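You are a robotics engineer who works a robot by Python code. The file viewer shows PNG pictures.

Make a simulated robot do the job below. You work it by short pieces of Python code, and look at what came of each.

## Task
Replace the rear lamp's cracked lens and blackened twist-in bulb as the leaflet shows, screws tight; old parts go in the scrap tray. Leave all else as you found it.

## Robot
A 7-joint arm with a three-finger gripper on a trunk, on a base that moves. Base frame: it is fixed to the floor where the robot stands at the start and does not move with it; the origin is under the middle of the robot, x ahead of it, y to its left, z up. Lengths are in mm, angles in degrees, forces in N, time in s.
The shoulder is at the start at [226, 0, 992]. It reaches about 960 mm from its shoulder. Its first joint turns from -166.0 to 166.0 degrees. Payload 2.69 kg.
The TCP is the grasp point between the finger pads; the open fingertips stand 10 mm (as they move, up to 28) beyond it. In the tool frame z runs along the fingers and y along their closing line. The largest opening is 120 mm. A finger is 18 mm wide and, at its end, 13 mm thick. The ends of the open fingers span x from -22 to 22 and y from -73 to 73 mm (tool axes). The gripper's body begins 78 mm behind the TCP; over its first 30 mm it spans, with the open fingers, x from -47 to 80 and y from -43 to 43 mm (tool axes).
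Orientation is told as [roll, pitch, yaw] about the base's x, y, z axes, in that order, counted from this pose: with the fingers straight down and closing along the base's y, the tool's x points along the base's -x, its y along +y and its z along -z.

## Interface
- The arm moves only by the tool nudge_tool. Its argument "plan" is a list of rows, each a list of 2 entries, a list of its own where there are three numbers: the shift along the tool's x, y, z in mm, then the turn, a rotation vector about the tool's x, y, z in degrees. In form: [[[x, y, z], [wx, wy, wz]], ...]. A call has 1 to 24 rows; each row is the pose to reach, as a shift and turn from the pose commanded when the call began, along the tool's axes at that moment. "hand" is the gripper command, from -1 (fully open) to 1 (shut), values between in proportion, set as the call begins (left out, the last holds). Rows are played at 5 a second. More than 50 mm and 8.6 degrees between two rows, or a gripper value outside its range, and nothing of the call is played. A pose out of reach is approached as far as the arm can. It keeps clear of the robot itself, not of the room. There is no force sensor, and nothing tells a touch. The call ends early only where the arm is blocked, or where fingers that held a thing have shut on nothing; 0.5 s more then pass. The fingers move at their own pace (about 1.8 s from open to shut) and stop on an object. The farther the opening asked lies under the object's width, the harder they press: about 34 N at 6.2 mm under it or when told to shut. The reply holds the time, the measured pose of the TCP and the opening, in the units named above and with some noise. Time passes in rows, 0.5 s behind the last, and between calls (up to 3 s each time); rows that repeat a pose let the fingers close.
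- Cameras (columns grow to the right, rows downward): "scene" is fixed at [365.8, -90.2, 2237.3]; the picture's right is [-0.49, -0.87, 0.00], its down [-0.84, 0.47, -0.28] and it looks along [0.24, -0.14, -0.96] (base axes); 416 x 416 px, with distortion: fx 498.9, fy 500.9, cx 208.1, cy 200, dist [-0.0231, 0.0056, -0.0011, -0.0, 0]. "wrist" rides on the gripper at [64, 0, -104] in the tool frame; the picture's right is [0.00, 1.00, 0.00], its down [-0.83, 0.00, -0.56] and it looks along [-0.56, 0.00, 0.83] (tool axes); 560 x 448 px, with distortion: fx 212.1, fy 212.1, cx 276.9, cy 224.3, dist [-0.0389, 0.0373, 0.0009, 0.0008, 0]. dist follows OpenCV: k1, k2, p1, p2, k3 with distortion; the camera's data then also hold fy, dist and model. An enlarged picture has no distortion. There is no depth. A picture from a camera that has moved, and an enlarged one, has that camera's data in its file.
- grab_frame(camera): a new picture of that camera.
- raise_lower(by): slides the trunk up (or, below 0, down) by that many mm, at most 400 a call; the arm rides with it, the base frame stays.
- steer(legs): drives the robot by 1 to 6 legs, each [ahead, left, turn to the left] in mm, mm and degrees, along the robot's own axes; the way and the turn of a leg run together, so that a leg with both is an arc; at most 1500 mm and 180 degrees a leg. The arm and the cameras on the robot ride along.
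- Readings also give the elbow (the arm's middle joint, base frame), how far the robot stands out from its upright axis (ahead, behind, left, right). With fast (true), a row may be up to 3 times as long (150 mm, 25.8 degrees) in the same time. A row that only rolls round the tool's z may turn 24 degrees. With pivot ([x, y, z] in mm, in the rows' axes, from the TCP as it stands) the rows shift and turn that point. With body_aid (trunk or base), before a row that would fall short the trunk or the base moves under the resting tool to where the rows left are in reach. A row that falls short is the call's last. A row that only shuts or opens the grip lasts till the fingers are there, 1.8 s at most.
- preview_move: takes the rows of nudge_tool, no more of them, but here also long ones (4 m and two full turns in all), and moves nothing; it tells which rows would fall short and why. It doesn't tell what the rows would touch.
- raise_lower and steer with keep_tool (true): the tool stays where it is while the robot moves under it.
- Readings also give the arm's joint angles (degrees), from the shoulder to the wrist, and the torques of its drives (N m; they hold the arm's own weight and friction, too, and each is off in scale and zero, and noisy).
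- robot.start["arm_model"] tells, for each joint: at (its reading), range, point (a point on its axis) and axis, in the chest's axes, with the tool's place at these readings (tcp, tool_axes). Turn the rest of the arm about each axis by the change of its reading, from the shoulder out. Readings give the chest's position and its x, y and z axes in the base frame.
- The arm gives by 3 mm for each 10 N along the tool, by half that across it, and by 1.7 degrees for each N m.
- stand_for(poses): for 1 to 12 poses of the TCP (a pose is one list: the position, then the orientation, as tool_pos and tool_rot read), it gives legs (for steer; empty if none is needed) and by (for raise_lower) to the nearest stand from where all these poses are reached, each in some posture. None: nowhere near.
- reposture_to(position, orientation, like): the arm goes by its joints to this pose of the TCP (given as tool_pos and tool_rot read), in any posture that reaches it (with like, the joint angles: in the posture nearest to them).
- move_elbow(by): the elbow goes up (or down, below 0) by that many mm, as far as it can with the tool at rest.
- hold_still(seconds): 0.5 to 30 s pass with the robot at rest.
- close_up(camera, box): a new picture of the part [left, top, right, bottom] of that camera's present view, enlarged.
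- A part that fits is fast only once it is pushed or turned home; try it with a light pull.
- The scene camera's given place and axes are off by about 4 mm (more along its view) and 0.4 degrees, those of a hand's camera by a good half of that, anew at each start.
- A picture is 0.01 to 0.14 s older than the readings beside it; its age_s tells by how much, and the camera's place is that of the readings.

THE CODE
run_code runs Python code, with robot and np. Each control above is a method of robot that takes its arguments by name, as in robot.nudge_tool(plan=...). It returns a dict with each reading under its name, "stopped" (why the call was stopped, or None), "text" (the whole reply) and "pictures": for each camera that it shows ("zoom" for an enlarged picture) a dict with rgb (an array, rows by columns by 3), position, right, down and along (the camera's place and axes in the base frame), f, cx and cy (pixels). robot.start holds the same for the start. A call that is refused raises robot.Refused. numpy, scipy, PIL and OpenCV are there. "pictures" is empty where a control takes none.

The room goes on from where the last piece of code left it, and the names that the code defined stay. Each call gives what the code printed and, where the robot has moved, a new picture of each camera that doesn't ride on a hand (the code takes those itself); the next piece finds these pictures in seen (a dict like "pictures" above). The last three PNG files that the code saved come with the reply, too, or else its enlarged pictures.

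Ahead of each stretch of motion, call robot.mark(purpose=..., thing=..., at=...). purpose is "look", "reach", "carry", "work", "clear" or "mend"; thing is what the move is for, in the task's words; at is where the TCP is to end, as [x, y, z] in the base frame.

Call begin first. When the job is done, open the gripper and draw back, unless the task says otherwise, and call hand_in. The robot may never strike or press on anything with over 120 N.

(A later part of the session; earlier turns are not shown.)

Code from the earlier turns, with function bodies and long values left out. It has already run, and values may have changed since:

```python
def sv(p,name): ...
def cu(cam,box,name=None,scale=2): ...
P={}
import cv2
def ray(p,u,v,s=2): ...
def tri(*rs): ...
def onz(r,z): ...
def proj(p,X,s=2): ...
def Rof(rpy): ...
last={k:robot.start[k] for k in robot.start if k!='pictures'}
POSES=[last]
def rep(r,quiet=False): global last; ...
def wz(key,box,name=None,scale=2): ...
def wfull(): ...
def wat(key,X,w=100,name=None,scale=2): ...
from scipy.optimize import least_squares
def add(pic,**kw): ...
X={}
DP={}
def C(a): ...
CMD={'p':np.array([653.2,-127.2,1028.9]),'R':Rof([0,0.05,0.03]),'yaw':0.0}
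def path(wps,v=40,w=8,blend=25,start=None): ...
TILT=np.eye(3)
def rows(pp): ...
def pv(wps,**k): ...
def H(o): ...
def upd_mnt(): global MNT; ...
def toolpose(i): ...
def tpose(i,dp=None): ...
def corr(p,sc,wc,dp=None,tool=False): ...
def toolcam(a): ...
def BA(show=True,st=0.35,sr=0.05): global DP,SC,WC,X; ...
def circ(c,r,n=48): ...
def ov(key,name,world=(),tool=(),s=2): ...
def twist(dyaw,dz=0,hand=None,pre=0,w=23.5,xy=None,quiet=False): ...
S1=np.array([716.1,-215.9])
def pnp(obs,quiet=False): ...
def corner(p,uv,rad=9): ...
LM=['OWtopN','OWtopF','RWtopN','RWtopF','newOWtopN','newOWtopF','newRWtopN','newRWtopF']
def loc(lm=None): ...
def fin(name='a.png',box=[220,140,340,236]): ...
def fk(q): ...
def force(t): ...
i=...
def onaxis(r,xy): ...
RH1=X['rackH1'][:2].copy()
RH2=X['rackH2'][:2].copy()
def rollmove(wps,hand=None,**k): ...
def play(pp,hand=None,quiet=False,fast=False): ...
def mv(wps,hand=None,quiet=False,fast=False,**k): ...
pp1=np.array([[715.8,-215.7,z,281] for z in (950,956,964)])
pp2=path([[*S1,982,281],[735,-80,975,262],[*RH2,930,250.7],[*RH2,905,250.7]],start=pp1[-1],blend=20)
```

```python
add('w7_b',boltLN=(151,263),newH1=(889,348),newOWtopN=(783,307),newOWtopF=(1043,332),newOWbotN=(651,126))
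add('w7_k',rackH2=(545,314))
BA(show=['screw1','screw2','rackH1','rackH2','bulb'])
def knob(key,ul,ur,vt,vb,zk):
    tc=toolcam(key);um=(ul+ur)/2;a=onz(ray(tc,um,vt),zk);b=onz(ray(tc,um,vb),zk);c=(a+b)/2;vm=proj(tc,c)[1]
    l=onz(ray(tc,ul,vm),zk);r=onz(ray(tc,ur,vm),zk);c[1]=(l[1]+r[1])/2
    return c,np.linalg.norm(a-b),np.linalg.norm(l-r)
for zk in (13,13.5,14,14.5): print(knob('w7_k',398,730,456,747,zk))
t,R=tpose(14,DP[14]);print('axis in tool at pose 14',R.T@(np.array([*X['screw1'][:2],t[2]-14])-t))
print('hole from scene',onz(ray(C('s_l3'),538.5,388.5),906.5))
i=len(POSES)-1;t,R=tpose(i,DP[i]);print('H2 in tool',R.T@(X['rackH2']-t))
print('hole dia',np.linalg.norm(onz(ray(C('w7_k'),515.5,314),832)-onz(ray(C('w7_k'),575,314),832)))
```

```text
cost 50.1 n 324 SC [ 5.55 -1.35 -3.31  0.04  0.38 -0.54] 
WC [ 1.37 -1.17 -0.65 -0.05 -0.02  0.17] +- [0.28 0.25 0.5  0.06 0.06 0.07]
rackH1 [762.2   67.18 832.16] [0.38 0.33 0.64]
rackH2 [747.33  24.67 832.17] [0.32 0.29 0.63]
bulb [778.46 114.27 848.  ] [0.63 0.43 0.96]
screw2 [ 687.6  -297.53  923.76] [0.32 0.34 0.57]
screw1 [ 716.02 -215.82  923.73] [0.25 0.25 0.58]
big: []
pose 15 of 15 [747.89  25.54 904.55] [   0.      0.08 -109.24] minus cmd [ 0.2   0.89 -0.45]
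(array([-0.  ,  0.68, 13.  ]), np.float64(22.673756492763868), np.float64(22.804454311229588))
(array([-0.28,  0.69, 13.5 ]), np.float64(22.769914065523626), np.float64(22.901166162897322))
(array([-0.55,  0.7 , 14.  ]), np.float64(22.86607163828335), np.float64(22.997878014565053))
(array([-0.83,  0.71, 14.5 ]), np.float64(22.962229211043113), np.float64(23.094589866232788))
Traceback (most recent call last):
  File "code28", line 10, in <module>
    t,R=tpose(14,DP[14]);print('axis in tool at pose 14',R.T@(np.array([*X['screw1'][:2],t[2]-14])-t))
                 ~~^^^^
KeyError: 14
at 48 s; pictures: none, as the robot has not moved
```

```python
print('hole from scene',onz(ray(C('s_l3'),538.5,388.5),906.6))
i=len(POSES)-1;t,R=tpose(i,DP[i]);print('H2 in tool',R.T@(X['rackH2']-t))
print('hole dia',np.linalg.norm(onz(ray(C('w7_k'),515.5,314),832)-onz(ray(C('w7_k'),575,314),832)))
def blob(p,uv,rad):
    g=p['rgb'].astype(np.float32).max(2);q=(np.array(uv)+.5)/2-.5;yy,xx=np.mgrid[:g.shape[0],:g.shape[1]]
    for _ in range(3):
        d=np.hypot(xx-q[0],yy-q[1]);bg=np.median(g[(d>rad*0.85)&(d<rad)]);m=(d<rad)&(g<0.62*bg)
        if m.sum()<20: return None
        q=np.array([xx[m].mean(),yy[m].mean()])
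    return (q+.5)*2-.5
def loc(lm=None,holes=(),quiet=False):
    i=len(POSES)-1;f=wfull();f['pose']=i;P['f%d'%i]=f;obs=[]
    for k in list(LM if lm is None else lm)+list(holes):
        c=C('f%d'%i);u,v=proj(c,X[k],1);dep=(X[k]-c['position'])@c['along']
        if not(12<u<548 and 12<v<325) or dep<20: continue
        key='l%d_%s'%(i,k);wat(key,X[k],140);pr=proj(C(key),X[k])
        q=blob(P[key],pr,6*P[key]['f']/dep) if k in holes else corner(P[key],pr)
        if q is not None and np.linalg.norm(q-pr)<25: obs.append((key,k,*q))
    return pnp(obs,quiet) if obs else print('no landmarks')
KT=np.array([-0.55,0.7,40])
def aim(target,t,R,KT):
    e=(np.array(target)[:2]-(t+R@KT)[:2]);print('need',e);return CMD['p'][:2]+e
xy=aim(X['rackH2'],t,R,KT)
mv([[*xy,878,250.7]],v=14)
t,R=loc(holes=['rackH1']);aim(X['rackH2'],t,R,KT);fin(box=[190,70,370,214]);
```

```text
hole from scene [ 716.16 -215.71  906.6 ]
H2 in tool [-1.1  -0.25 72.38]
hole dia 5.613675275139184
need [-1.06 -0.16]
t 49.3 pos [746.8, 25.1, 878.7] rot [0.0, -0.1, -109.2] open 24.6 stop None 
   q [-76.0, 100.4, 79.6, 105.9, 77.0, 96.9, -102.6] tau [-0.03, 16.23, -10.07, -1.03, 0.08, -0.11, 0.09]
   cmd [746.63  24.48 878.   250.7 ] err [0.17 0.62 0.7 ] dyaw 0.1 F [-5.62  1.02 38.92]
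pnp pose [746.35  25.65 878.46] [  -0.01   -0.01 -109.13] minus cmd [-0.28  1.17  0.46] res {'rackH1': 0.4}
need [ 0.5  -0.22]
at 49 s; pictures: scene, a.png
```

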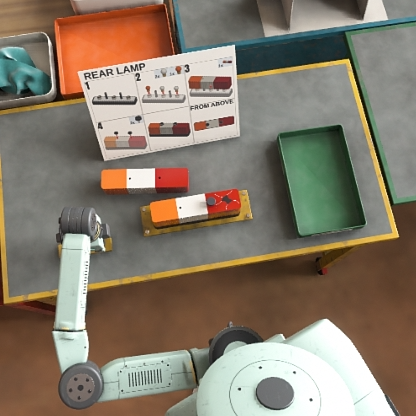

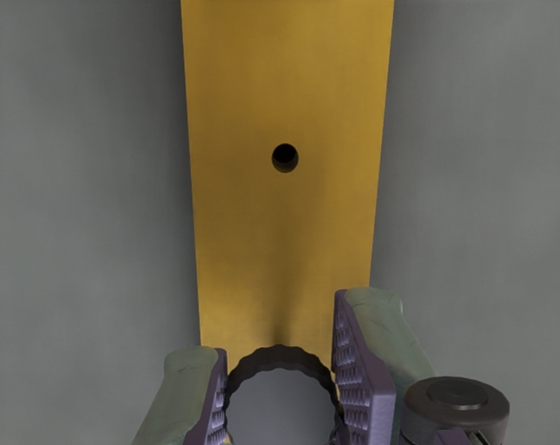

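```python
xy=aim(X['rackH2'],t,R,KT)
play([[*xy,875,250.7],[*xy,871.5,250.7],[*xy,868,250.7]])
t,R=loc(holes=['rackH1']);aim(X['rackH2'],t,R,KT)
if t[2]-CMD['p'][2]<1.3:
    play([[*xy,865.3,250.7],[*xy,863,250.7]]);t,R=loc(holes=['rackH1']);aim(X['rackH2'],t,R,KT)
fin();
```

```text
need [ 0.5  -0.22]
t 50.1 pos [747.7, 25.1, 869.0] rot [0.0, 0.0, -109.2] open 24.6 stop None 
   q [-76.1, 99.7, 80.6, 106.4, 77.9, 96.2, -102.7] tau [-0.25, 16.59, -10.22, -1.24, -0.05, 0.13, 0.09]
   cmd [747.13  24.26 868.   250.7 ] err [0.57 0.84 1.  ] dyaw 0.1 F [-5.99  1.74 39.87]
pnp pose [746.55  25.69 867.96] [  -0.      0.06 -109.11] minus cmd [-0.58  1.43 -0.04] res {'rackH1': 0.4}
need [ 0.28 -0.31]
t 50.7 pos [746.8, 25.8, 865.1] rot [0.2, 0.1, -109.2] open 24.6 stop None 
   q [-76.1, 99.5, 80.9, 106.6, 78.3, 95.8, -102.8] tau [-0.23, 15.17, -8.35, 0.0, -0.5, -0.04, 0.04]
   cmd [747.13  24.26 863.   250.7 ] err [-0.33  1.54  2.1 ] dyaw 0.1 F [-7.85  0.53 35.28]
pnp pose [746.48  25.77 865.05] [   0.17    0.18 -109.13] minus cmd [-0.65  1.52  2.05] res {'rackH1': 0.4}
need [ 0.21 -0.43]
at 51 s; pictures: scene, a.png
```

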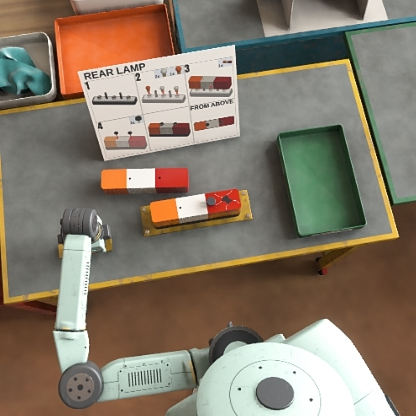

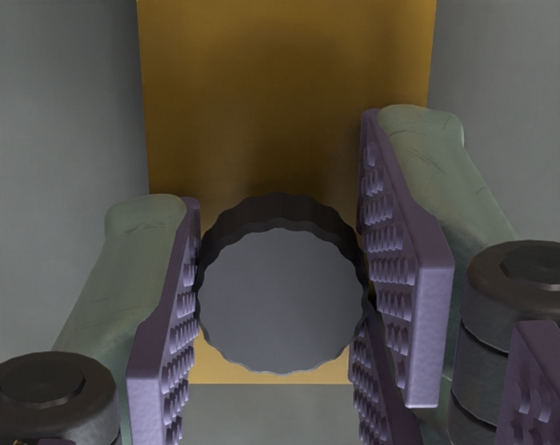

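```python
S1=np.array([716.05,-215.8]);S2=np.array([687.6,-297.5])
robot.mark(purpose='clear',thing="the first screw",at=[*CMD['p'][:2],890])
here=lambda dz=0:[*(CMD['p']+[0,0,dz]),CMD['yaw']]
play([here()],hand=H(42));fin('b.png')
robot.mark(purpose='reach',thing="the rear lamp's second screw",at=[*S2,938])
a=S2+[0.3,-0.4]
pp=path([[*CMD['p'][:2],905,235],[730,-80,978,130],[*a,978,-62],[*a,962,-68]],v=36,w=22,blend=15)
pp=np.vstack([pp,[[*a,z,-68] for z in (953,944,938.3)]]);print(len(pp))
play(pp,fast=True)
t,R=loc(['RWtopN','RWtopF','OWtopN','OWtopF','newRWtopN','newRWtopF']);print(R.T@(X['screw2']-t));fin();
cu('scene',[50,212,120,282],'c.png',1);
```

```text
t 51.5 pos [746.5, 26.5, 863.4] rot [0.1, 0.2, -109.7] open 41.9 stop None 
   q [-76.2, 99.4, 81.0, 106.9, 78.5, 95.7, -102.4] tau [-0.08, 16.44, -10.31, -1.34, -0.04, -0.03, 0.09]
   cmd [747.13  24.26 863.   250.7 ] err [-0.63  2.24  0.4 ] dyaw -0.4 F [-5.3   1.69 39.65]
20
t 55.9 pos [688.4, -299.3, 937.6] rot [0.0, 0.0, -68.1] open 41.6 stop None 
   q [-38.0, 101.3, 68.7, 114.8, 70.3, 103.9, 166.8] tau [0.27, 14.4, -9.55, -1.82, 0.07, -0.06, 0.06]
   cmd [ 687.9 -297.9  938.3  -68. ] err [ 0.5 -1.4 -0.7] dyaw -0.1 F [-4.42  3.53 38.94]
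pnp pose [ 687.56 -298.62  937.76] [  0.     0.07 -68.12] minus cmd [-0.34 -0.72 -0.54] res {'OWtopF': 1.5, 'newRWtopN': 1.2, 'newRWtopF': 1.1}
[ 0.98  0.43 14.  ]
at 56 s; pictures: scene, b.png, a.png, c.png
```

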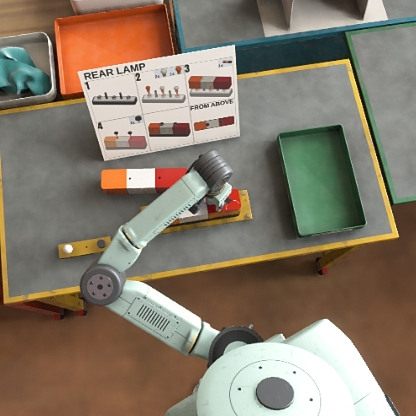

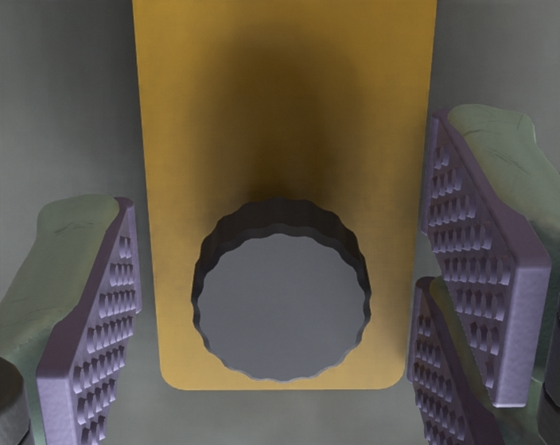

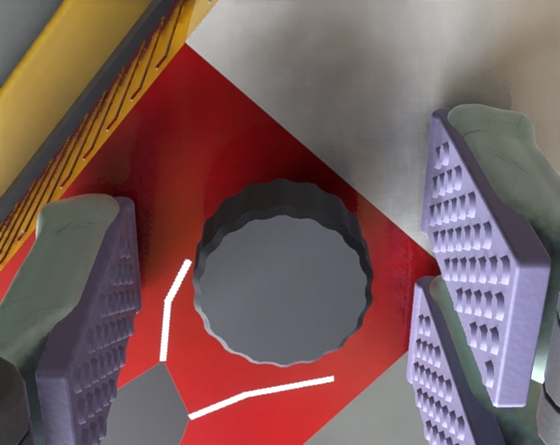

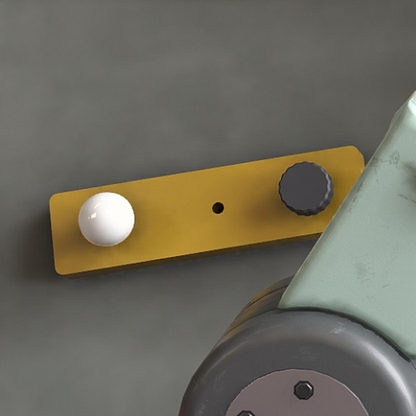

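```python
robot.mark(purpose='work',thing="the rear lamp's second screw",at=[*S2,946])
zg=938.3;a=S2+[0.15,0.4]
for n in range(5):
    if n: twist(-69-CMD['yaw'],zg-CMD['p'][2],hand=H(37),pre=1,quiet=True)
    twist(340,1.5 if n<3 else 4.5,hand=H(15),pre=1,xy=a)
    o=loc();F=force(last)
    z=o[0][2] if o else last['tool_pos'][2]
    if n>=3 and (z-CMD['p'][2]>-2.0 or F[2]<43): print('free?');break
    zg+=0.95
fin();
```

```text
t 60.5 pos [687.5, -296.7, 937.9] rot [0.0, -0.2, -87.9] open 24.0 stop None 
   q [-42.5, 113.4, 75.5, 115.0, 62.7, 92.1, -168.2] tau [-0.91, 15.32, -10.13, -5.33, 0.59, 0.59, 0.04]
   cmd [ 687.75 -297.1   939.8   272.  ] err [-0.25  0.4  -1.9 ] dyaw 0.1 F [-2.57  7.64 44.17]
pnp pose [ 687.25 -297.06  937.91] [  0.03  -0.08 -87.87] minus cmd [-0.5   0.04 -1.89] res {'OWtopF': 0.5, 'RWtopN': 0.7}
t 69.4 pos [686.9, -295.5, 940.0] rot [-0.1, 0.3, -88.9] open 24.4 stop None 
   q [-42.5, 114.5, 75.9, 114.6, 62.0, 91.9, -166.8] tau [1.63, 13.7, -9.56, -4.0, 0.09, -1.27, 0.04]
   cmd [ 687.75 -297.1   940.75  271.  ] err [-0.85  1.6  -0.75] dyaw 0.1 F [-3.21  0.41 38.04]
pnp pose [ 687.16 -296.12  939.85] [ -0.06   0.39 -88.84] minus cmd [-0.59  0.98 -0.9 ] res {'OWtopF': 0.7, 'RWtopN': 0.8}
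t 78.1 pos [687.2, -297.2, 940.5] rot [0.2, 0.2, -89.0] open 24.3 stop None 
   q [-42.7, 115.0, 76.0, 114.8, 61.8, 91.4, -166.6] tau [0.06, 13.38, -9.41, -3.58, -0.11, -0.53, 0.08]
   cmd [ 687.75 -297.1   941.7   271.  ] err [-0.55 -0.1  -1.2 ] dyaw 0.0 F [-5.06  4.33 38.81]
pnp pose [ 687.11 -296.68  940.37] [  0.2    0.24 -88.96] minus cmd [-0.64  0.42 -1.33] res {'OWtopF': 0.4, 'RWtopN': 0.5}
t 86.8 pos [685.8, -297.2, 941.9] rot [0.2, 0.0, -88.9] open 24.2 stop None 
   q [-43.0, 115.5, 76.0, 114.7, 61.3, 91.0, -166.4] tau [-0.26, 15.68, -13.01, -6.41, 0.52, -0.77, 0.06]
   cmd [ 687.75 -297.1   945.65  271.  ] err [-1.95 -0.1  -3.75] dyaw 0.1 F [-2.53  4.29 50.16]
pnp pose [ 687.07 -296.49  941.76] [  0.14   0.04 -88.86] minus cmd [-0.68  0.61 -3.89] res {'OWtopF': 1.1, 'RWtopN': 1.6}
t 95.5 pos [688.3, -297.1, 946.4] rot [0.0, 0.2, -89.2] open 24.1 stop None 
   q [-42.5, 114.9, 75.3, 114.1, 61.4, 92.4, -166.3] tau [0.18, 12.81, -9.04, -3.54, 0.1, 0.02, 0.14]
   cmd [ 687.75 -297.1   946.6   271.  ] err [ 0.55  0.   -0.2 ] dyaw -0.2 F [-4.88  4.39 37.3 ]
pnp pose [ 687.38 -296.88  945.91] [ -0.01   0.22 -89.12] minus cmd [-0.37  0.22 -0.69] res {'OWtopF': 0.7, 'RWtopN': 1.1}
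free?
at 96 s; pictures: scene, a.png
```

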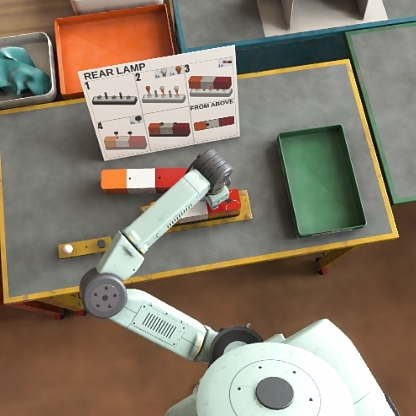

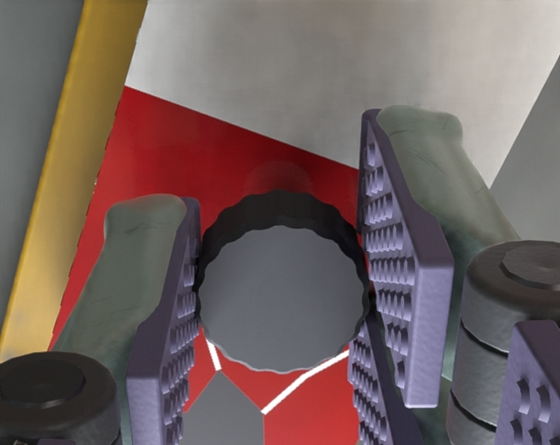

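```python
t,R=o;ax=R.T@(np.array([*S2,t[2]-14])-t);print('axis in tool',ax)
robot.mark(purpose='carry',thing="the second screw, to the rack",at=[*X['rackH1'][:2],865])
g=X['rackH1'][:2]+[-0.4,-0.4]
pp1=np.array([[*CMD['p'][:2],z,271] for z in (950.5,956,964)])
pp2=path([[*CMD['p'][:2],982,271],[738,-70,975,259],[*g,930,250.7],[*g,905,250.7]],start=pp1[-1],blend=20,v=45)
play(np.vstack([pp1,pp2]))
wz('w8_k',[220,140,340,236],'a.png');wz('w8_a',[190,30,370,174],'b.png');
t,R=loc(['newOWtopN','newOWtopF'],holes=['rackH1'])
P['s_l4']=cu('scene',[150,160,250,260],'c.png')
```

```text
axis in tool [-0.68  0.22 14.  ]
t 98.8 pos [762.8, 67.2, 905.1] rot [0.0, 0.2, -109.4] open 24.1 stop None 
   q [-76.1, 102.8, 79.2, 98.2, 75.9, 98.6, -95.0] tau [-0.75, 17.79, -10.59, -1.21, 0.03, -0.09, 0.08]
   cmd [761.8   66.78 905.   250.7 ] err [1.   0.42 0.1 ] dyaw -0.1 F [-6.61  0.61 40.47]
pnp pose [760.99  66.58 904.42] [   0.05    0.27 -109.38] minus cmd [-0.82 -0.2  -0.58] res {'rackH1': 0.5}
at 99 s; pictures: scene, a.png, b.png, c.png
```

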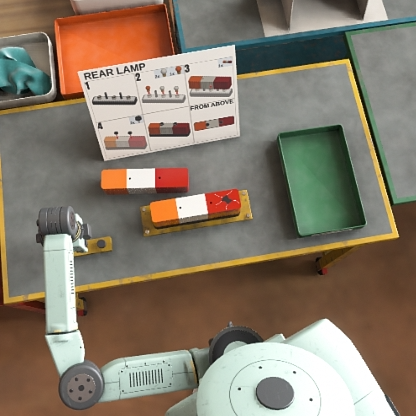

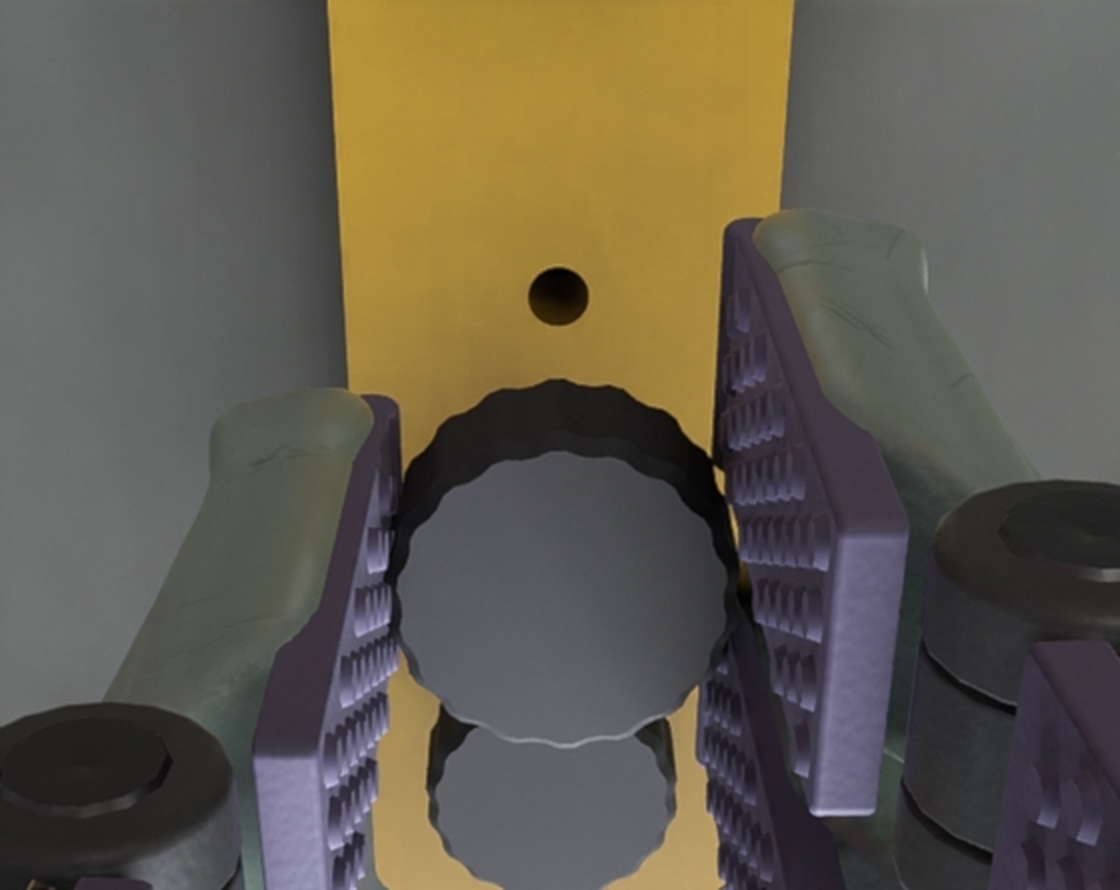

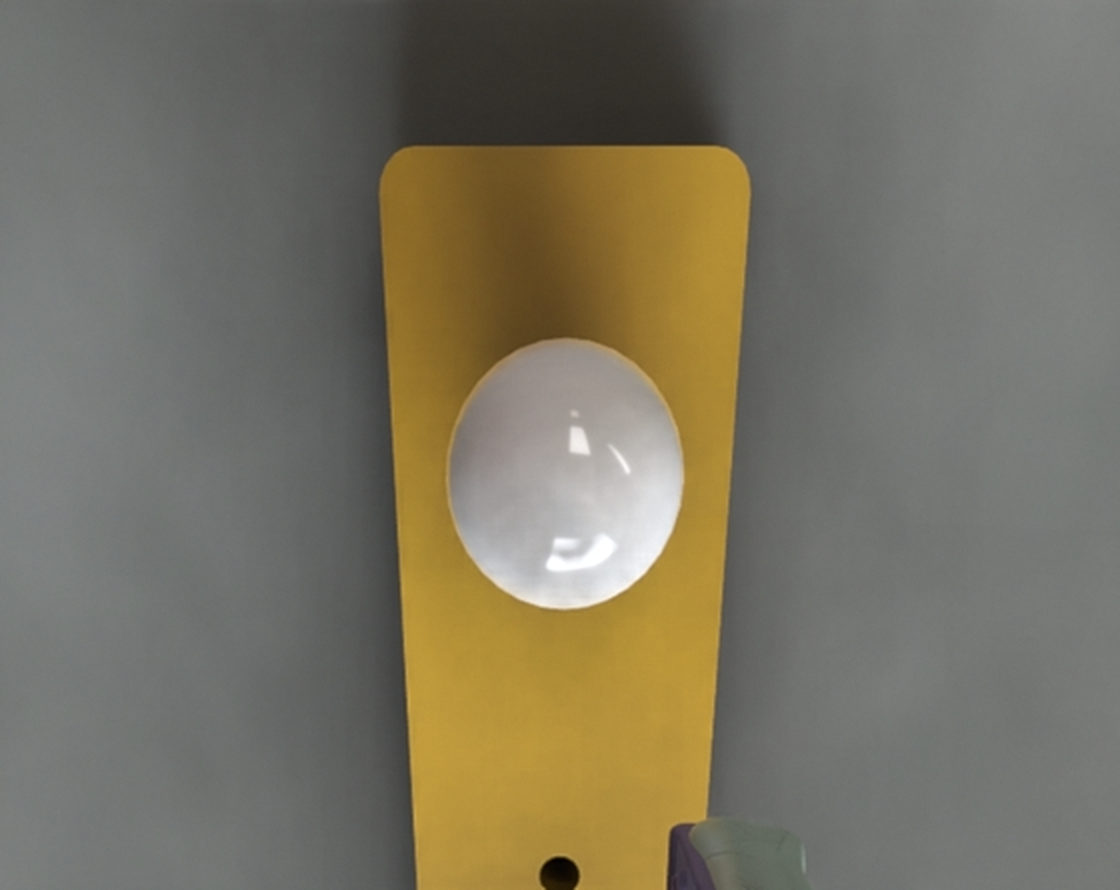

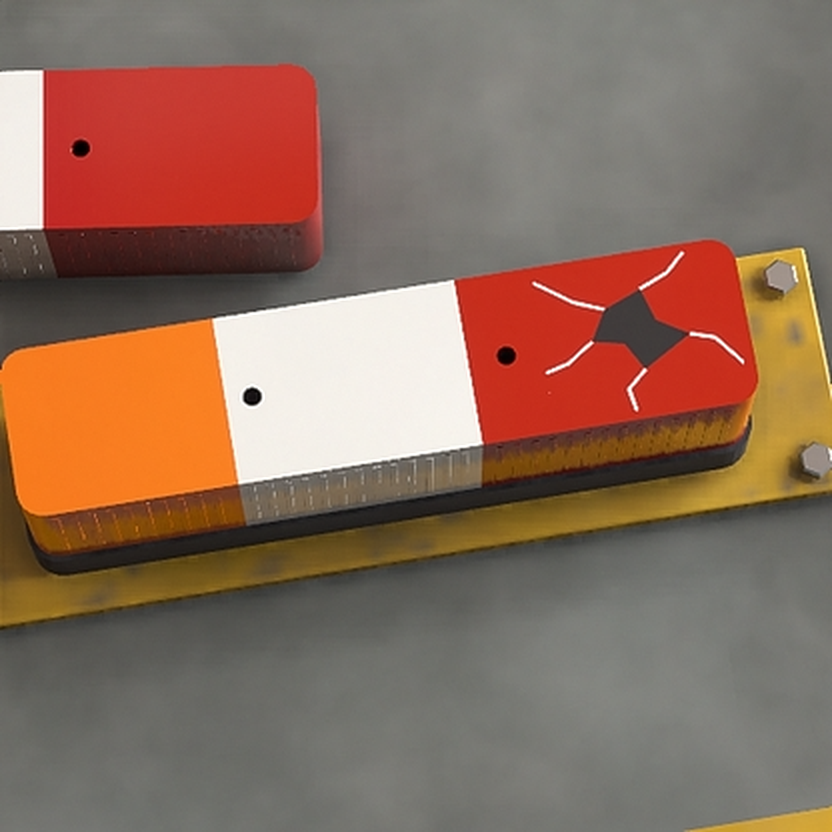

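```python
from scipy.ndimage import map_coordinates
def edgepts(p,pts,nrm,srch):
    im=cv2.GaussianBlur(p['rgb'].astype(np.float32),(0,0),0.8);ss=np.arange(-srch,srch+.01,0.5);out=[]
    for q,n in zip(pts,nrm):
        L=(q+ss[:,None]*n+.5)/2-.5
        if L.min()<1 or L[:,0].max()>im.shape[1]-2 or L[:,1].max()>im.shape[0]-2: out.append((q,0));continue
        v=np.array([map_coordinates(im[...,c],[L[:,1],L[:,0]],order=1) for c in range(3)]).T
        g=np.linalg.norm(v[6:]-v[:-6],axis=1);j=g.argmax();out.append((q+ss[j+3]*n,g[j] if 0<j<len(g)-1 else 0))
    return np.array([o[0] for o in out]),np.array([o[1] for o in out])
def sphere(key,Xp,r,cam=None,srch=16,angs=None,thr=12):
    cam=cam or C(key);o=cam['position'];d=np.array(Xp)-o;D=np.linalg.norm(d);d=d/D;al=np.arcsin(r/D)
    a=np.radians(np.arange(0,360,5) if angs is None else angs)
    for s_ in (srch,6):
        e1=np.cross(cam['down'],d);e1/=np.linalg.norm(e1);e2=np.cross(d,e1)
        pts=np.array([proj(cam,o+100*(d*np.cos(al)+np.sin(al)*(np.cos(x)*e1+np.sin(x)*e2))) for x in a]);n=pts-proj(cam,o+100*d);n/=np.linalg.norm(n,axis=1)[:,None]
        q,g=edgepts(P[key],pts,n,s_);rs=np.array([ray(cam,*x)[1] for x in q[g>thr]])
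        def f(x):
            dd=d+x[0]*e1+x[1]*e2;dd/=np.linalg.norm(dd);return (np.arccos(rs@dd)-x[2])*cam['f']*2
        s=least_squares(f,[0,0,al],loss='cauchy',f_scale=2 if s_>6 else 1,x_scale=1e-3);d=d+s.x[0]*e1+s.x[1]*e2;d/=np.linalg.norm(d);al=s.x[2]
    return proj(cam,o+100*d),np.sin(al),int((abs(s.fun)<1.5).sum())
for k in ['w8_a','w7_c','w_rack','s_rack']:
    uv,sa,n=sphere(k,X['bulb'],13);print(k,uv,sa*np.linalg.norm(X['bulb']-C(k)['position']),n);add(k,bulb=uv)
add('w8_k',rackH1=(558.3,296))
_BA=BA
def BA(*a,**k):
    global DP
    old=dict(DP);_BA(*a,**k);old.update(DP);DP=old
BA(show=['screw1','screw2','rackH1','rackH2','bulb'])
print('holes from scene',onz(ray(C('s_l4'),252,396.5),906.6),onz(ray(C('s_l4'),506,355.5),906.6))
print(knob('w8_k',398,731,451,743,14.5))
```

```text
w8_a [564.07 479.28] 12.897167532432789 72
w7_c [556.8  185.83] 12.856298315450564 49
w_rack [807.59 608.05] 12.925715244876685 64
s_rack [212.5  438.12] 12.900338659933475 72
cost 53.4 n 336 SC [ 5.06 -1.15 -3.14  0.04  0.4  -0.46] 
WC [ 1.32 -1.09 -0.57 -0.05 -0.07  0.23] +- [0.28 0.25 0.5  0.06 0.06 0.07]
rackH1 [762.7   67.01 831.91] [0.34 0.28 0.6 ]
rackH2 [747.7   24.55 831.92] [0.3  0.26 0.59]
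bulb [779.35 114.27 846.73] [0.38 0.32 0.72]
screw2 [ 687.48 -297.58  923.72] [0.31 0.34 0.56]
screw1 [ 716.01 -215.91  923.69] [0.24 0.25 0.57]
big: []
pose 30 of 30 [761.5   66.42 904.34] [   0.04    0.27 -109.37] minus cmd [-0.31 -0.36 -0.66]
holes from scene [ 716.26 -215.7   906.6 ] [ 687.77 -296.82  906.6 ]
(array([-0.49,  0.71, 14.5 ]), np.float64(22.95975301481484), np.float64(23.11570421499451))
at 99 s; pictures: none, as the robot has not moved
```

```python
def loc(lm=None,holes=(),sph=(),quiet=False):
    i=len(POSES)-1;f=wfull();f['pose']=i;P['f%d'%i]=f;obs=[]
    for k in list(LM if lm is None else lm)+list(holes)+list(sph):
        c=C('f%d'%i);u,v=proj(c,X[k],1);dep=(X[k]-c['position'])@c['along']
        if not(12<u<548 and 12<v<325) or dep<20: continue
        key='l%d_%s'%(i,k);wat(key,X[k],140);pr=proj(C(key),X[k])
        if k in sph:
            try:
                q,sa,n=sphere(key,X[k],12.9,srch=24)
                if n<30: q=None
            except Exception as e: q=None
        else: q=blob(P[key],pr,6*P[key]['f']/dep) if k in holes else corner(P[key],pr)
        if q is not None and np.linalg.norm(q-pr)<30: obs.append((key,k,*q))
    return pnp(obs,quiet) if obs else print('no landmarks')
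i=len(POSES)-1;t,R=tpose(i,DP[i]);KT=np.array([-0.5,0.7,40])
xy=aim(X['rackH1'],t,R,KT)
mv([[*xy,878,250.7]],v=14)
t,R=loc([],sph=['bulb']);e=X['rackH1'][:2]-(t+R@KT)[:2];print(e)
if np.linalg.norm(e)<0.9:
    xy=CMD['p'][:2]+1.3*e
    play([[*xy,875,250.7],[*xy,871.5,250.7],[*xy,868.5,250.7]])
    t,R=loc([],sph=['bulb']);aim(X['rackH1'],t,R,KT)
    if t[2]-CMD['p'][2]<1.3:
        play([[*xy,866.3,250.7],[*xy,864.2,250.7]]);t,R=loc([],sph=['bulb']);aim(X['rackH1'],t,R,KT)
fin();
```

```text
need [0.62 1.13]
t 100.0 pos [763.4, 68.1, 878.4] rot [0.0, 0.3, -109.3] open 24.1 stop None 
   q [-76.4, 100.9, 81.4, 99.3, 77.9, 96.6, -95.2] tau [-0.08, 17.19, -10.26, -1.08, 0.08, -0.13, 0.1]
   cmd [762.43  67.92 878.   250.7 ] err [0.97 0.18 0.4 ] dyaw 0.0 F [-5.13  0.57 38.79]
pnp pose [762.58  68.37 878.33] [   0.03    0.34 -109.27] minus cmd [0.15 0.46 0.33] res {'bulb': 0.1}
[-0.46 -0.87]
at 100 s; pictures: scene, a.png
```

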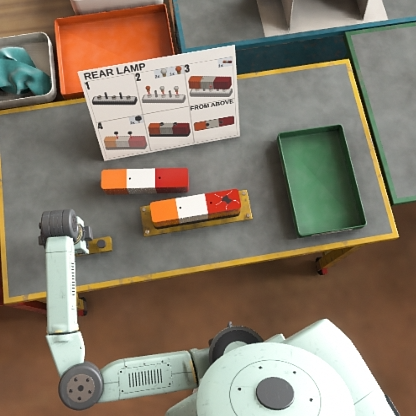

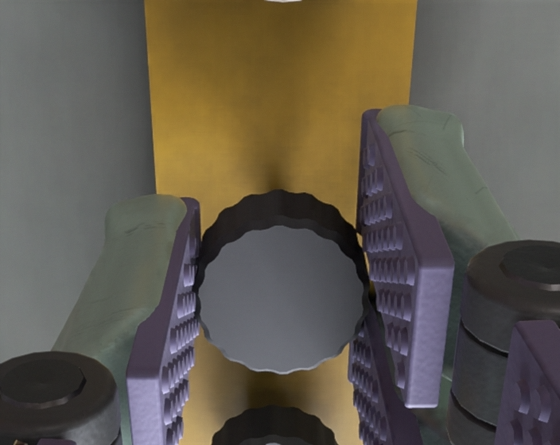

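```python
xy=CMD['p'][:2]+1.2*e
play([[*xy,876,250.7],[*xy,873.5,250.7],[*xy,871,250.7]])
t,R=loc([],sph=['bulb']);xy=aim(X['rackH1'],t,R,KT)
if t[2]-CMD['p'][2]<1.3:
    play([[*xy,868,250.7],[*xy,864.5,250.7]]);t,R=loc([],sph=['bulb']);aim(X['rackH1'],t,R,KT)
fin();
```

```text
t 100.8 pos [762.4, 67.4, 872.2] rot [0.0, 0.3, -109.3] open 24.1 stop None 
   q [-76.5, 100.4, 82.0, 99.8, 78.4, 96.0, -95.4] tau [0.06, 17.38, -10.45, -1.34, 0.06, -0.1, 0.15]
   cmd [761.87  66.87 871.   250.7 ] err [0.53 0.53 1.2 ] dyaw 0.0 F [-4.59  0.88 39.26]
pnp pose [762.36  67.68 871.27] [  -0.01    0.25 -109.31] minus cmd [0.48 0.81 0.27] res {'bulb': 0.3}
need [-0.2  -0.13]
t 101.7 pos [762.8, 68.1, 864.1] rot [0.1, 0.3, -109.3] open 24.1 stop None 
   q [-76.6, 100.1, 82.5, 100.3, 78.9, 95.5, -95.6] tau [0.27, 17.13, -10.58, -0.95, -0.38, 0.03, 0.17]
   cmd [761.67  66.74 864.5  250.7 ] err [ 1.13  1.36 -0.4 ] dyaw 0.0 F [-5.66 -0.1  39.49]
pnp pose [762.05  66.97 864.16] [   0.12    0.32 -109.29] minus cmd [ 0.38  0.24 -0.34] res {'bulb': 0.2}
need [0.01 0.56]
at 102 s; pictures: scene, a.png
```

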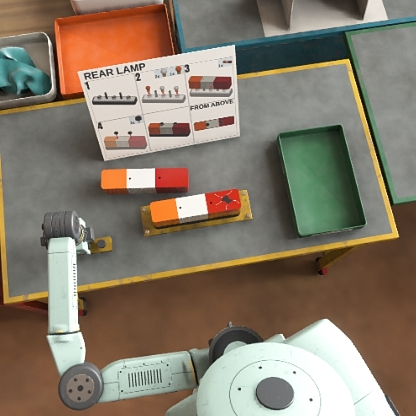

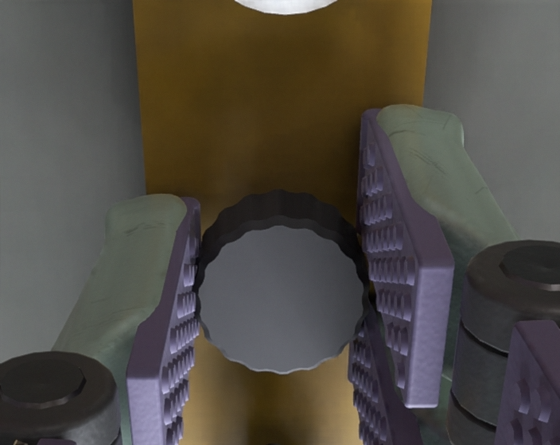

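```python
LC=np.array([701.9,-256.5]);LY=250.7
robot.mark(purpose='clear',thing="the second screw",at=[*CMD['p'][:2],895])
play([here()],hand=H(80),quiet=True);wz('w9_k',[200,130,360,258],'b.png',1)
robot.mark(purpose='reach',thing="the cracked lens",at=[*LC,901])
pp=path([[*CMD['p'][:2],915,LY],[738,-70,965,LY],[*LC,965,LY],[*LC,936,LY]],v=42,blend=20)
pp=np.vstack([pp,[[*LC,z,LY] for z in (922,909,901.5)]])
play(pp)
t,R=loc(['RWtopN','RWtopF','OWtopN','OWtopF','newRWtopN','newRWtopF'])
wz('w10_all',[0,0,560,448],'a.png');P['s_rack2']=cu('scene',[50,212,120,282],'c.png',1);
print(tri(ray(C('w2_all'),73,491),ray(C('s_tray'),287,767)))
```

```text
t 106.1 pos [702.2, -256.4, 901.4] rot [-0.1, 0.2, -109.4] open 80.2 stop None 
   q [-47.6, 110.1, 78.7, 117.3, 67.2, 90.5, -142.4] tau [-0.74, 13.26, -9.22, -2.55, 0.12, -0.1, 0.1]
   cmd [ 701.9 -256.5  901.5  250.7] err [ 0.3  0.1 -0.1] dyaw -0.1 F [-5.17  6.2  38.62]
pnp pose [ 701.82 -256.61  901.54] [  -0.01    0.26 -109.33] minus cmd [-0.08 -0.11  0.04] res {'RWtopN': 2.7, 'RWtopF': 0.7, 'OWtopN': 1.5, 'OWtopF': 0.6}
(array([ 494.48, -479.35,  859.77]), [1.02, 1.02])
at 106 s; pictures: scene, b.png, a.png, c.png
```

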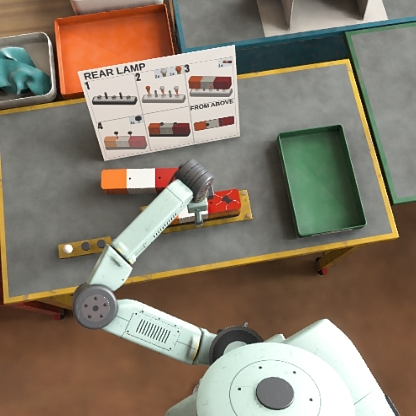

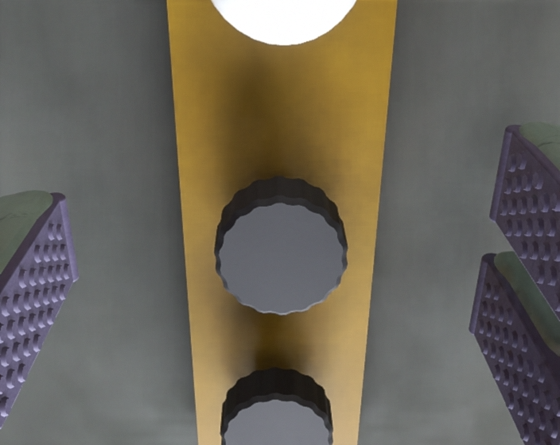

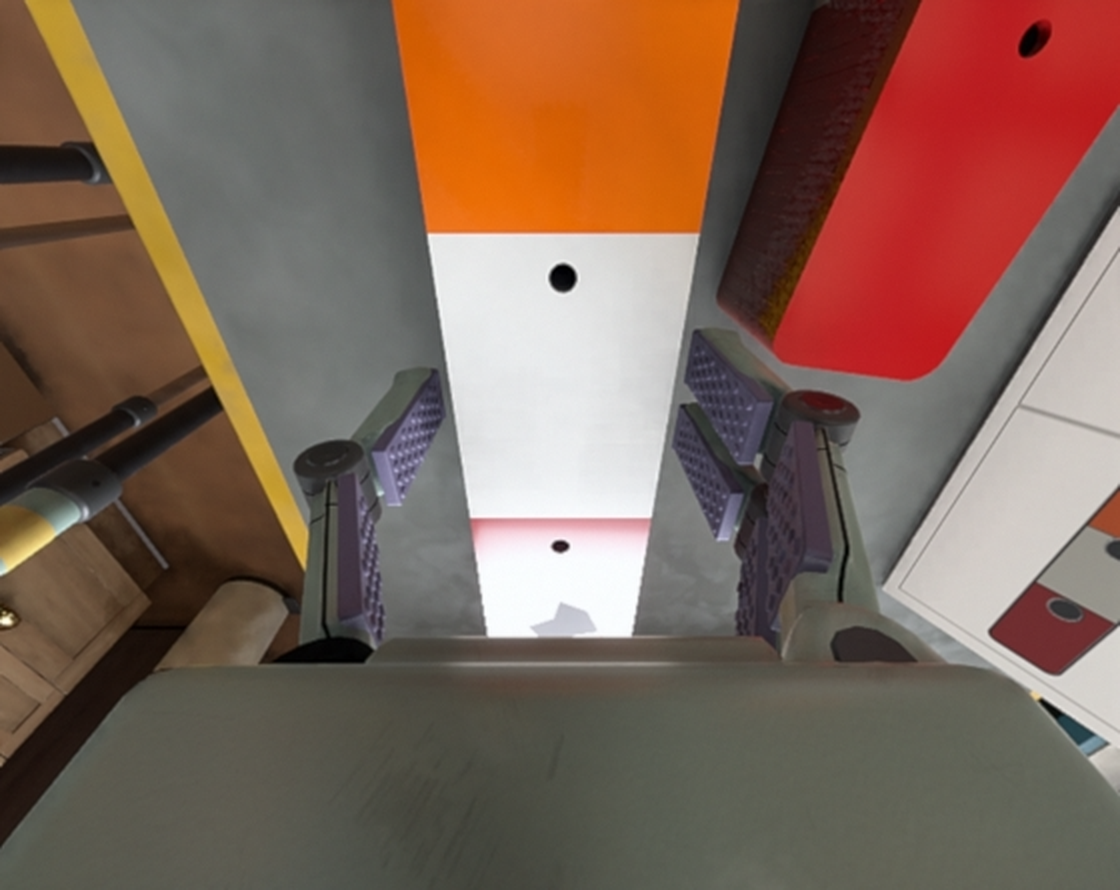

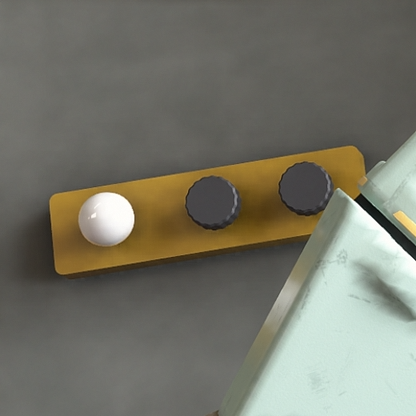

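```python
for k,xy in (('lampH1',S1),('lampH2',S2)):
    key='w10_'+k;wat(key,[*xy,906.6],110,'b.png' if k=='lampH1' else None,1);pr=proj(C(key),[*xy,906.6]);dep=(np.array([*xy,906.6])-C(key)['position'])@C(key)['along']
    q=blob(P[key],pr,6*P[key]['f']/dep);print(k,onz(ray(C(key),*q),906.6))
TC={n:onz(ray(C('s_tray'),*uv),860) for n,uv in {'FL':(147,117),'FR':(556,60),'NR':(717,703),'NL':(284,771)}.items()};print(TC)
TCEN=np.mean(list(TC.values()),0);d=TC['FL']+TC['FR']-TC['NL']-TC['NR'];TA=np.degrees(np.arctan2(d[1],d[0]));print(TCEN,TA,np.linalg.norm(d)/2,np.linalg.norm(TC['FL']-TC['FR']))
tu=np.array([np.cos(np.radians(TA)),np.sin(np.radians(TA))]);tl=np.array([-tu[1],tu[0]])
TL=TCEN[:2]-15*tl;TY=180+TA
pv([[*LC,985,LY],[*TL,975,TY],[*TL,874,TY]])
robot.mark(purpose='carry',thing="the cracked lens, to the scrap tray",at=[*TL,874])
play([here()]+[here(z) for z in (3,8,15)],hand=H(51))
wz('w11_all',[0,0,560,448],'a.png',1);
```

```text
lampH1 [ 716.06 -215.71  906.6 ]
lampH2 [ 687.45 -296.74  906.6 ]
{'FL': array([ 791.46, -586.68,  860.  ]), 'FR': array([ 722.88, -772.37,  860.  ]), 'NR': array([ 425.33, -662.77,  860.  ]), 'NL': array([ 492.78, -476.47,  860.  ])}
[ 608.11 -624.57  860.  ] -20.237011675290013 317.7321154876941 197.94435036238565
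every row is in reach
t 107.9 pos [702.2, -257.0, 917.0] rot [0.0, 0.2, -109.4] open 58.1 stop None 
   q [-47.9, 111.2, 77.1, 116.4, 65.6, 91.6, -142.0] tau [-0.38, 14.17, -9.92, -2.8, 0.0, -0.01, 0.05]
   cmd [ 701.9 -256.5  916.5  250.7] err [ 0.3 -0.5  0.5] dyaw -0.1 F [-6.4   5.82 41.23]
at 108 s; pictures: scene, b.png, a.png
```

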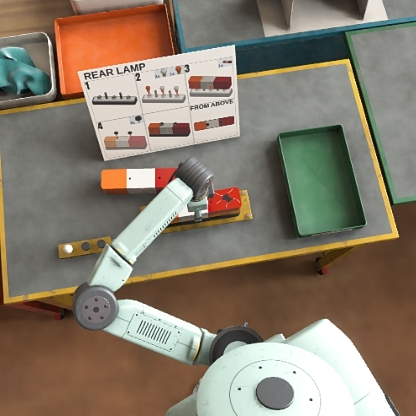

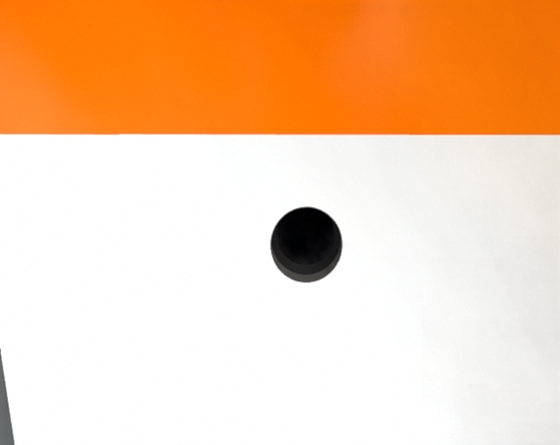

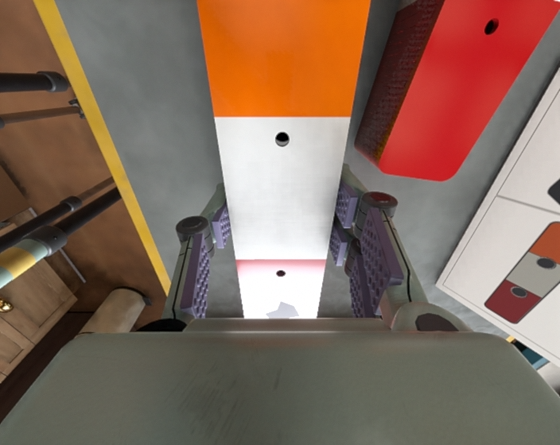

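```python
pp=path([[*LC,988,LY],[*TL,975,TY+3],[*TL,925,TY],[*TL,895,TY]],v=40,w=8.4,blend=20)
pp=np.vstack([pp,[[*TL,z,TY] for z in (884,877,873.5)]]);print(len(pp))
play(pp)
wz('w12_all',[0,0,560,448],'a.png',1);
P['s_in1']=cu('scene',[135,175,205,245],'b.png');P['s_in2']=cu('scene',[190,170,260,240],'c.png')
```

```text
19
t 112.1 pos [603.1, -637.6, 876.0] rot [0.0, 0.2, 159.5] open 58.1 stop None 
   q [15.7, 104.0, 87.9, 83.8, 76.4, 93.5, -79.8] tau [-0.28, 17.81, -8.65, -0.92, 0.04, -0.44, 0.06]
   cmd [ 602.93 -638.65  873.5   159.76] err [0.17 1.05 2.5 ] dyaw -0.26 F [-0.4   4.78 34.59]
at 112 s; pictures: scene, a.png, b.png, c.png
```

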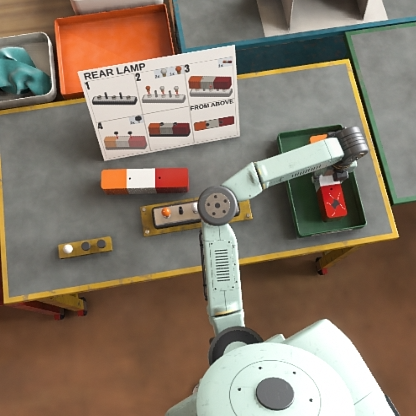

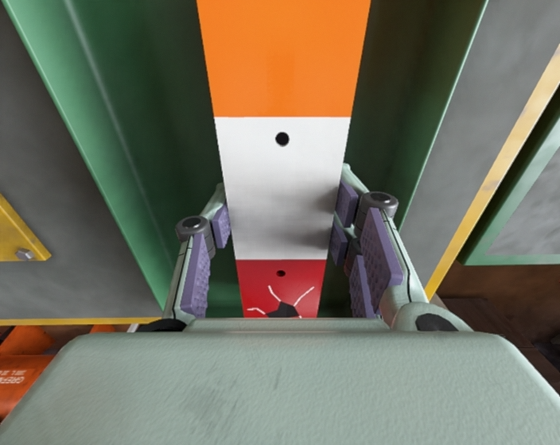

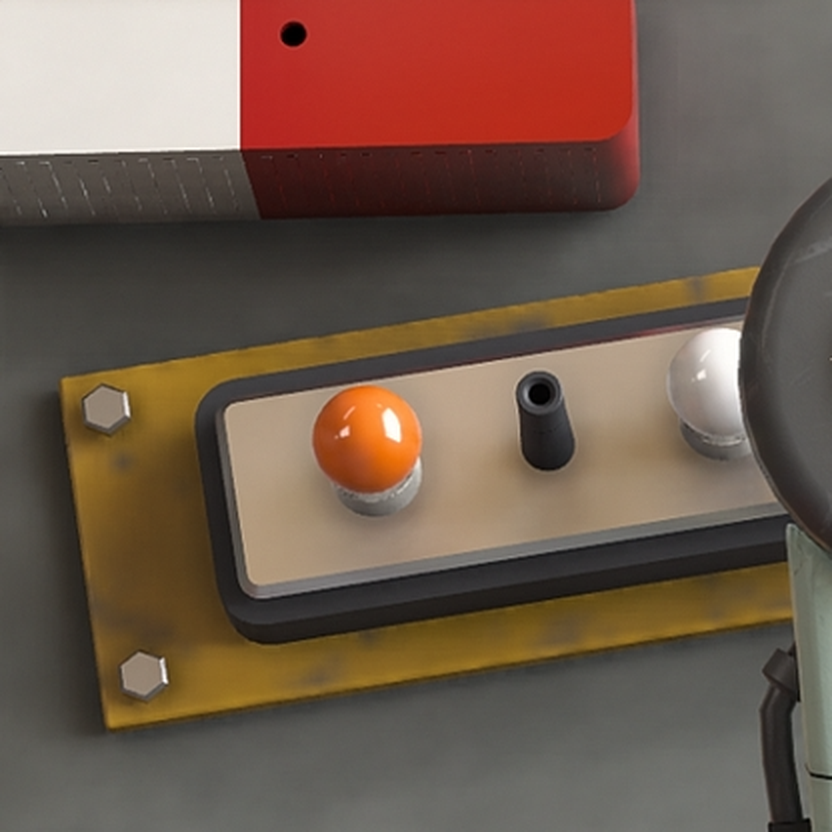

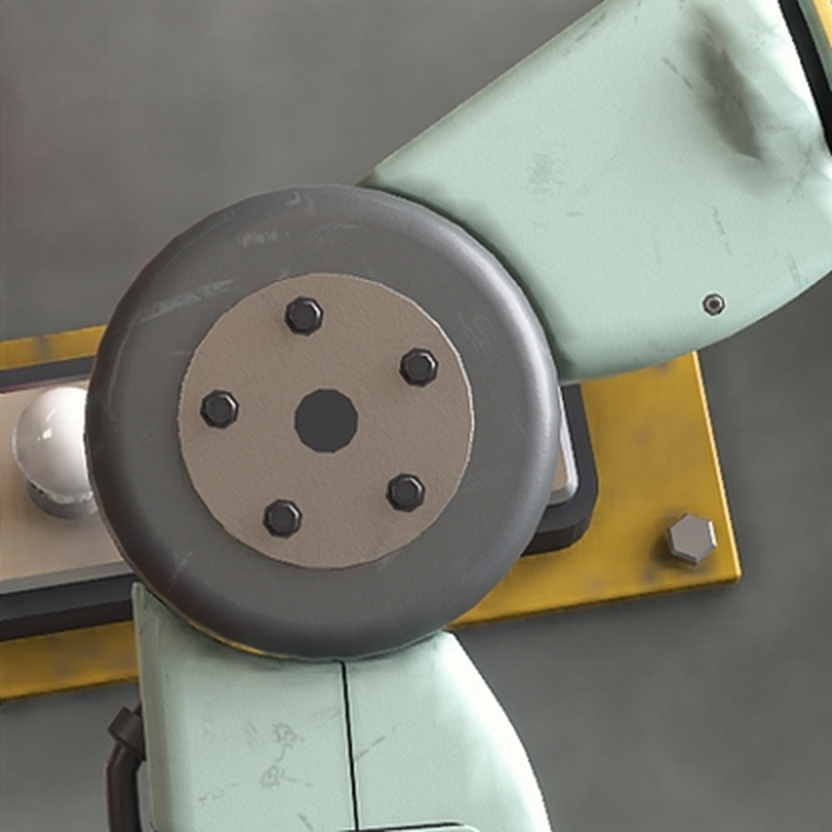

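```python
LU=np.array([np.cos(np.radians(70.6)),np.sin(np.radians(70.6))]);LW=np.array([LU[1],-LU[0]]);LC=np.array([701.8,-256.4])
def oncl(r):
    o,d=r;return o+d*((LC-o[:2])@LW)/(d[:2]@LW)
b1=oncl(ray(C('s_in1'),367,438));print('amber',b1,(b1[:2]-LC)@LU,'post top',oncl(ray(C('s_in1'),539,392)),'post foot',oncl(ray(C('s_in1'),547,444)))
B3=LC-(b1[:2]-LC);print(B3)
robot.mark(purpose='clear',thing="the cracked lens",at=[*TL,930])
play([here()],hand=H(76),quiet=True)
play([here(z) for z in (8,24,44)],quiet=True)
robot.mark(purpose='reach',thing="the blackened bulb",at=[*B3,b1[2]+15])
mv([[*TL,965,TY-8],[*B3,965,68],[*B3,945,60]],hand=H(50),v=40,w=8.4,blend=20)
wz('w13_all',[0,0,560,448],'a.png');wz('w13_a',[190,120,370,264],'b.png');
```

```text
amber [ 729.98 -176.37  887.77] 84.85003673460348 post top [ 716.11 -215.77  903.71] post foot [ 716.17 -215.6   856.4 ]
[ 673.62 -336.43]
t 117.3 pos [673.3, -336.0, 944.3] rot [-0.1, 0.1, 59.8] open 50.4 stop None 
   q [-32.9, 104.1, 69.7, 113.8, 68.4, 102.0, 34.3] tau [-0.31, 14.41, -9.72, -2.02, -0.03, -0.11, 0.11]
   cmd [ 673.62 -336.43  945.     60.  ] err [-0.32  0.43 -0.7 ] dyaw -0.2 F [-4.56  5.21 39.37]
at 117 s; pictures: scene, a.png, b.png
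```

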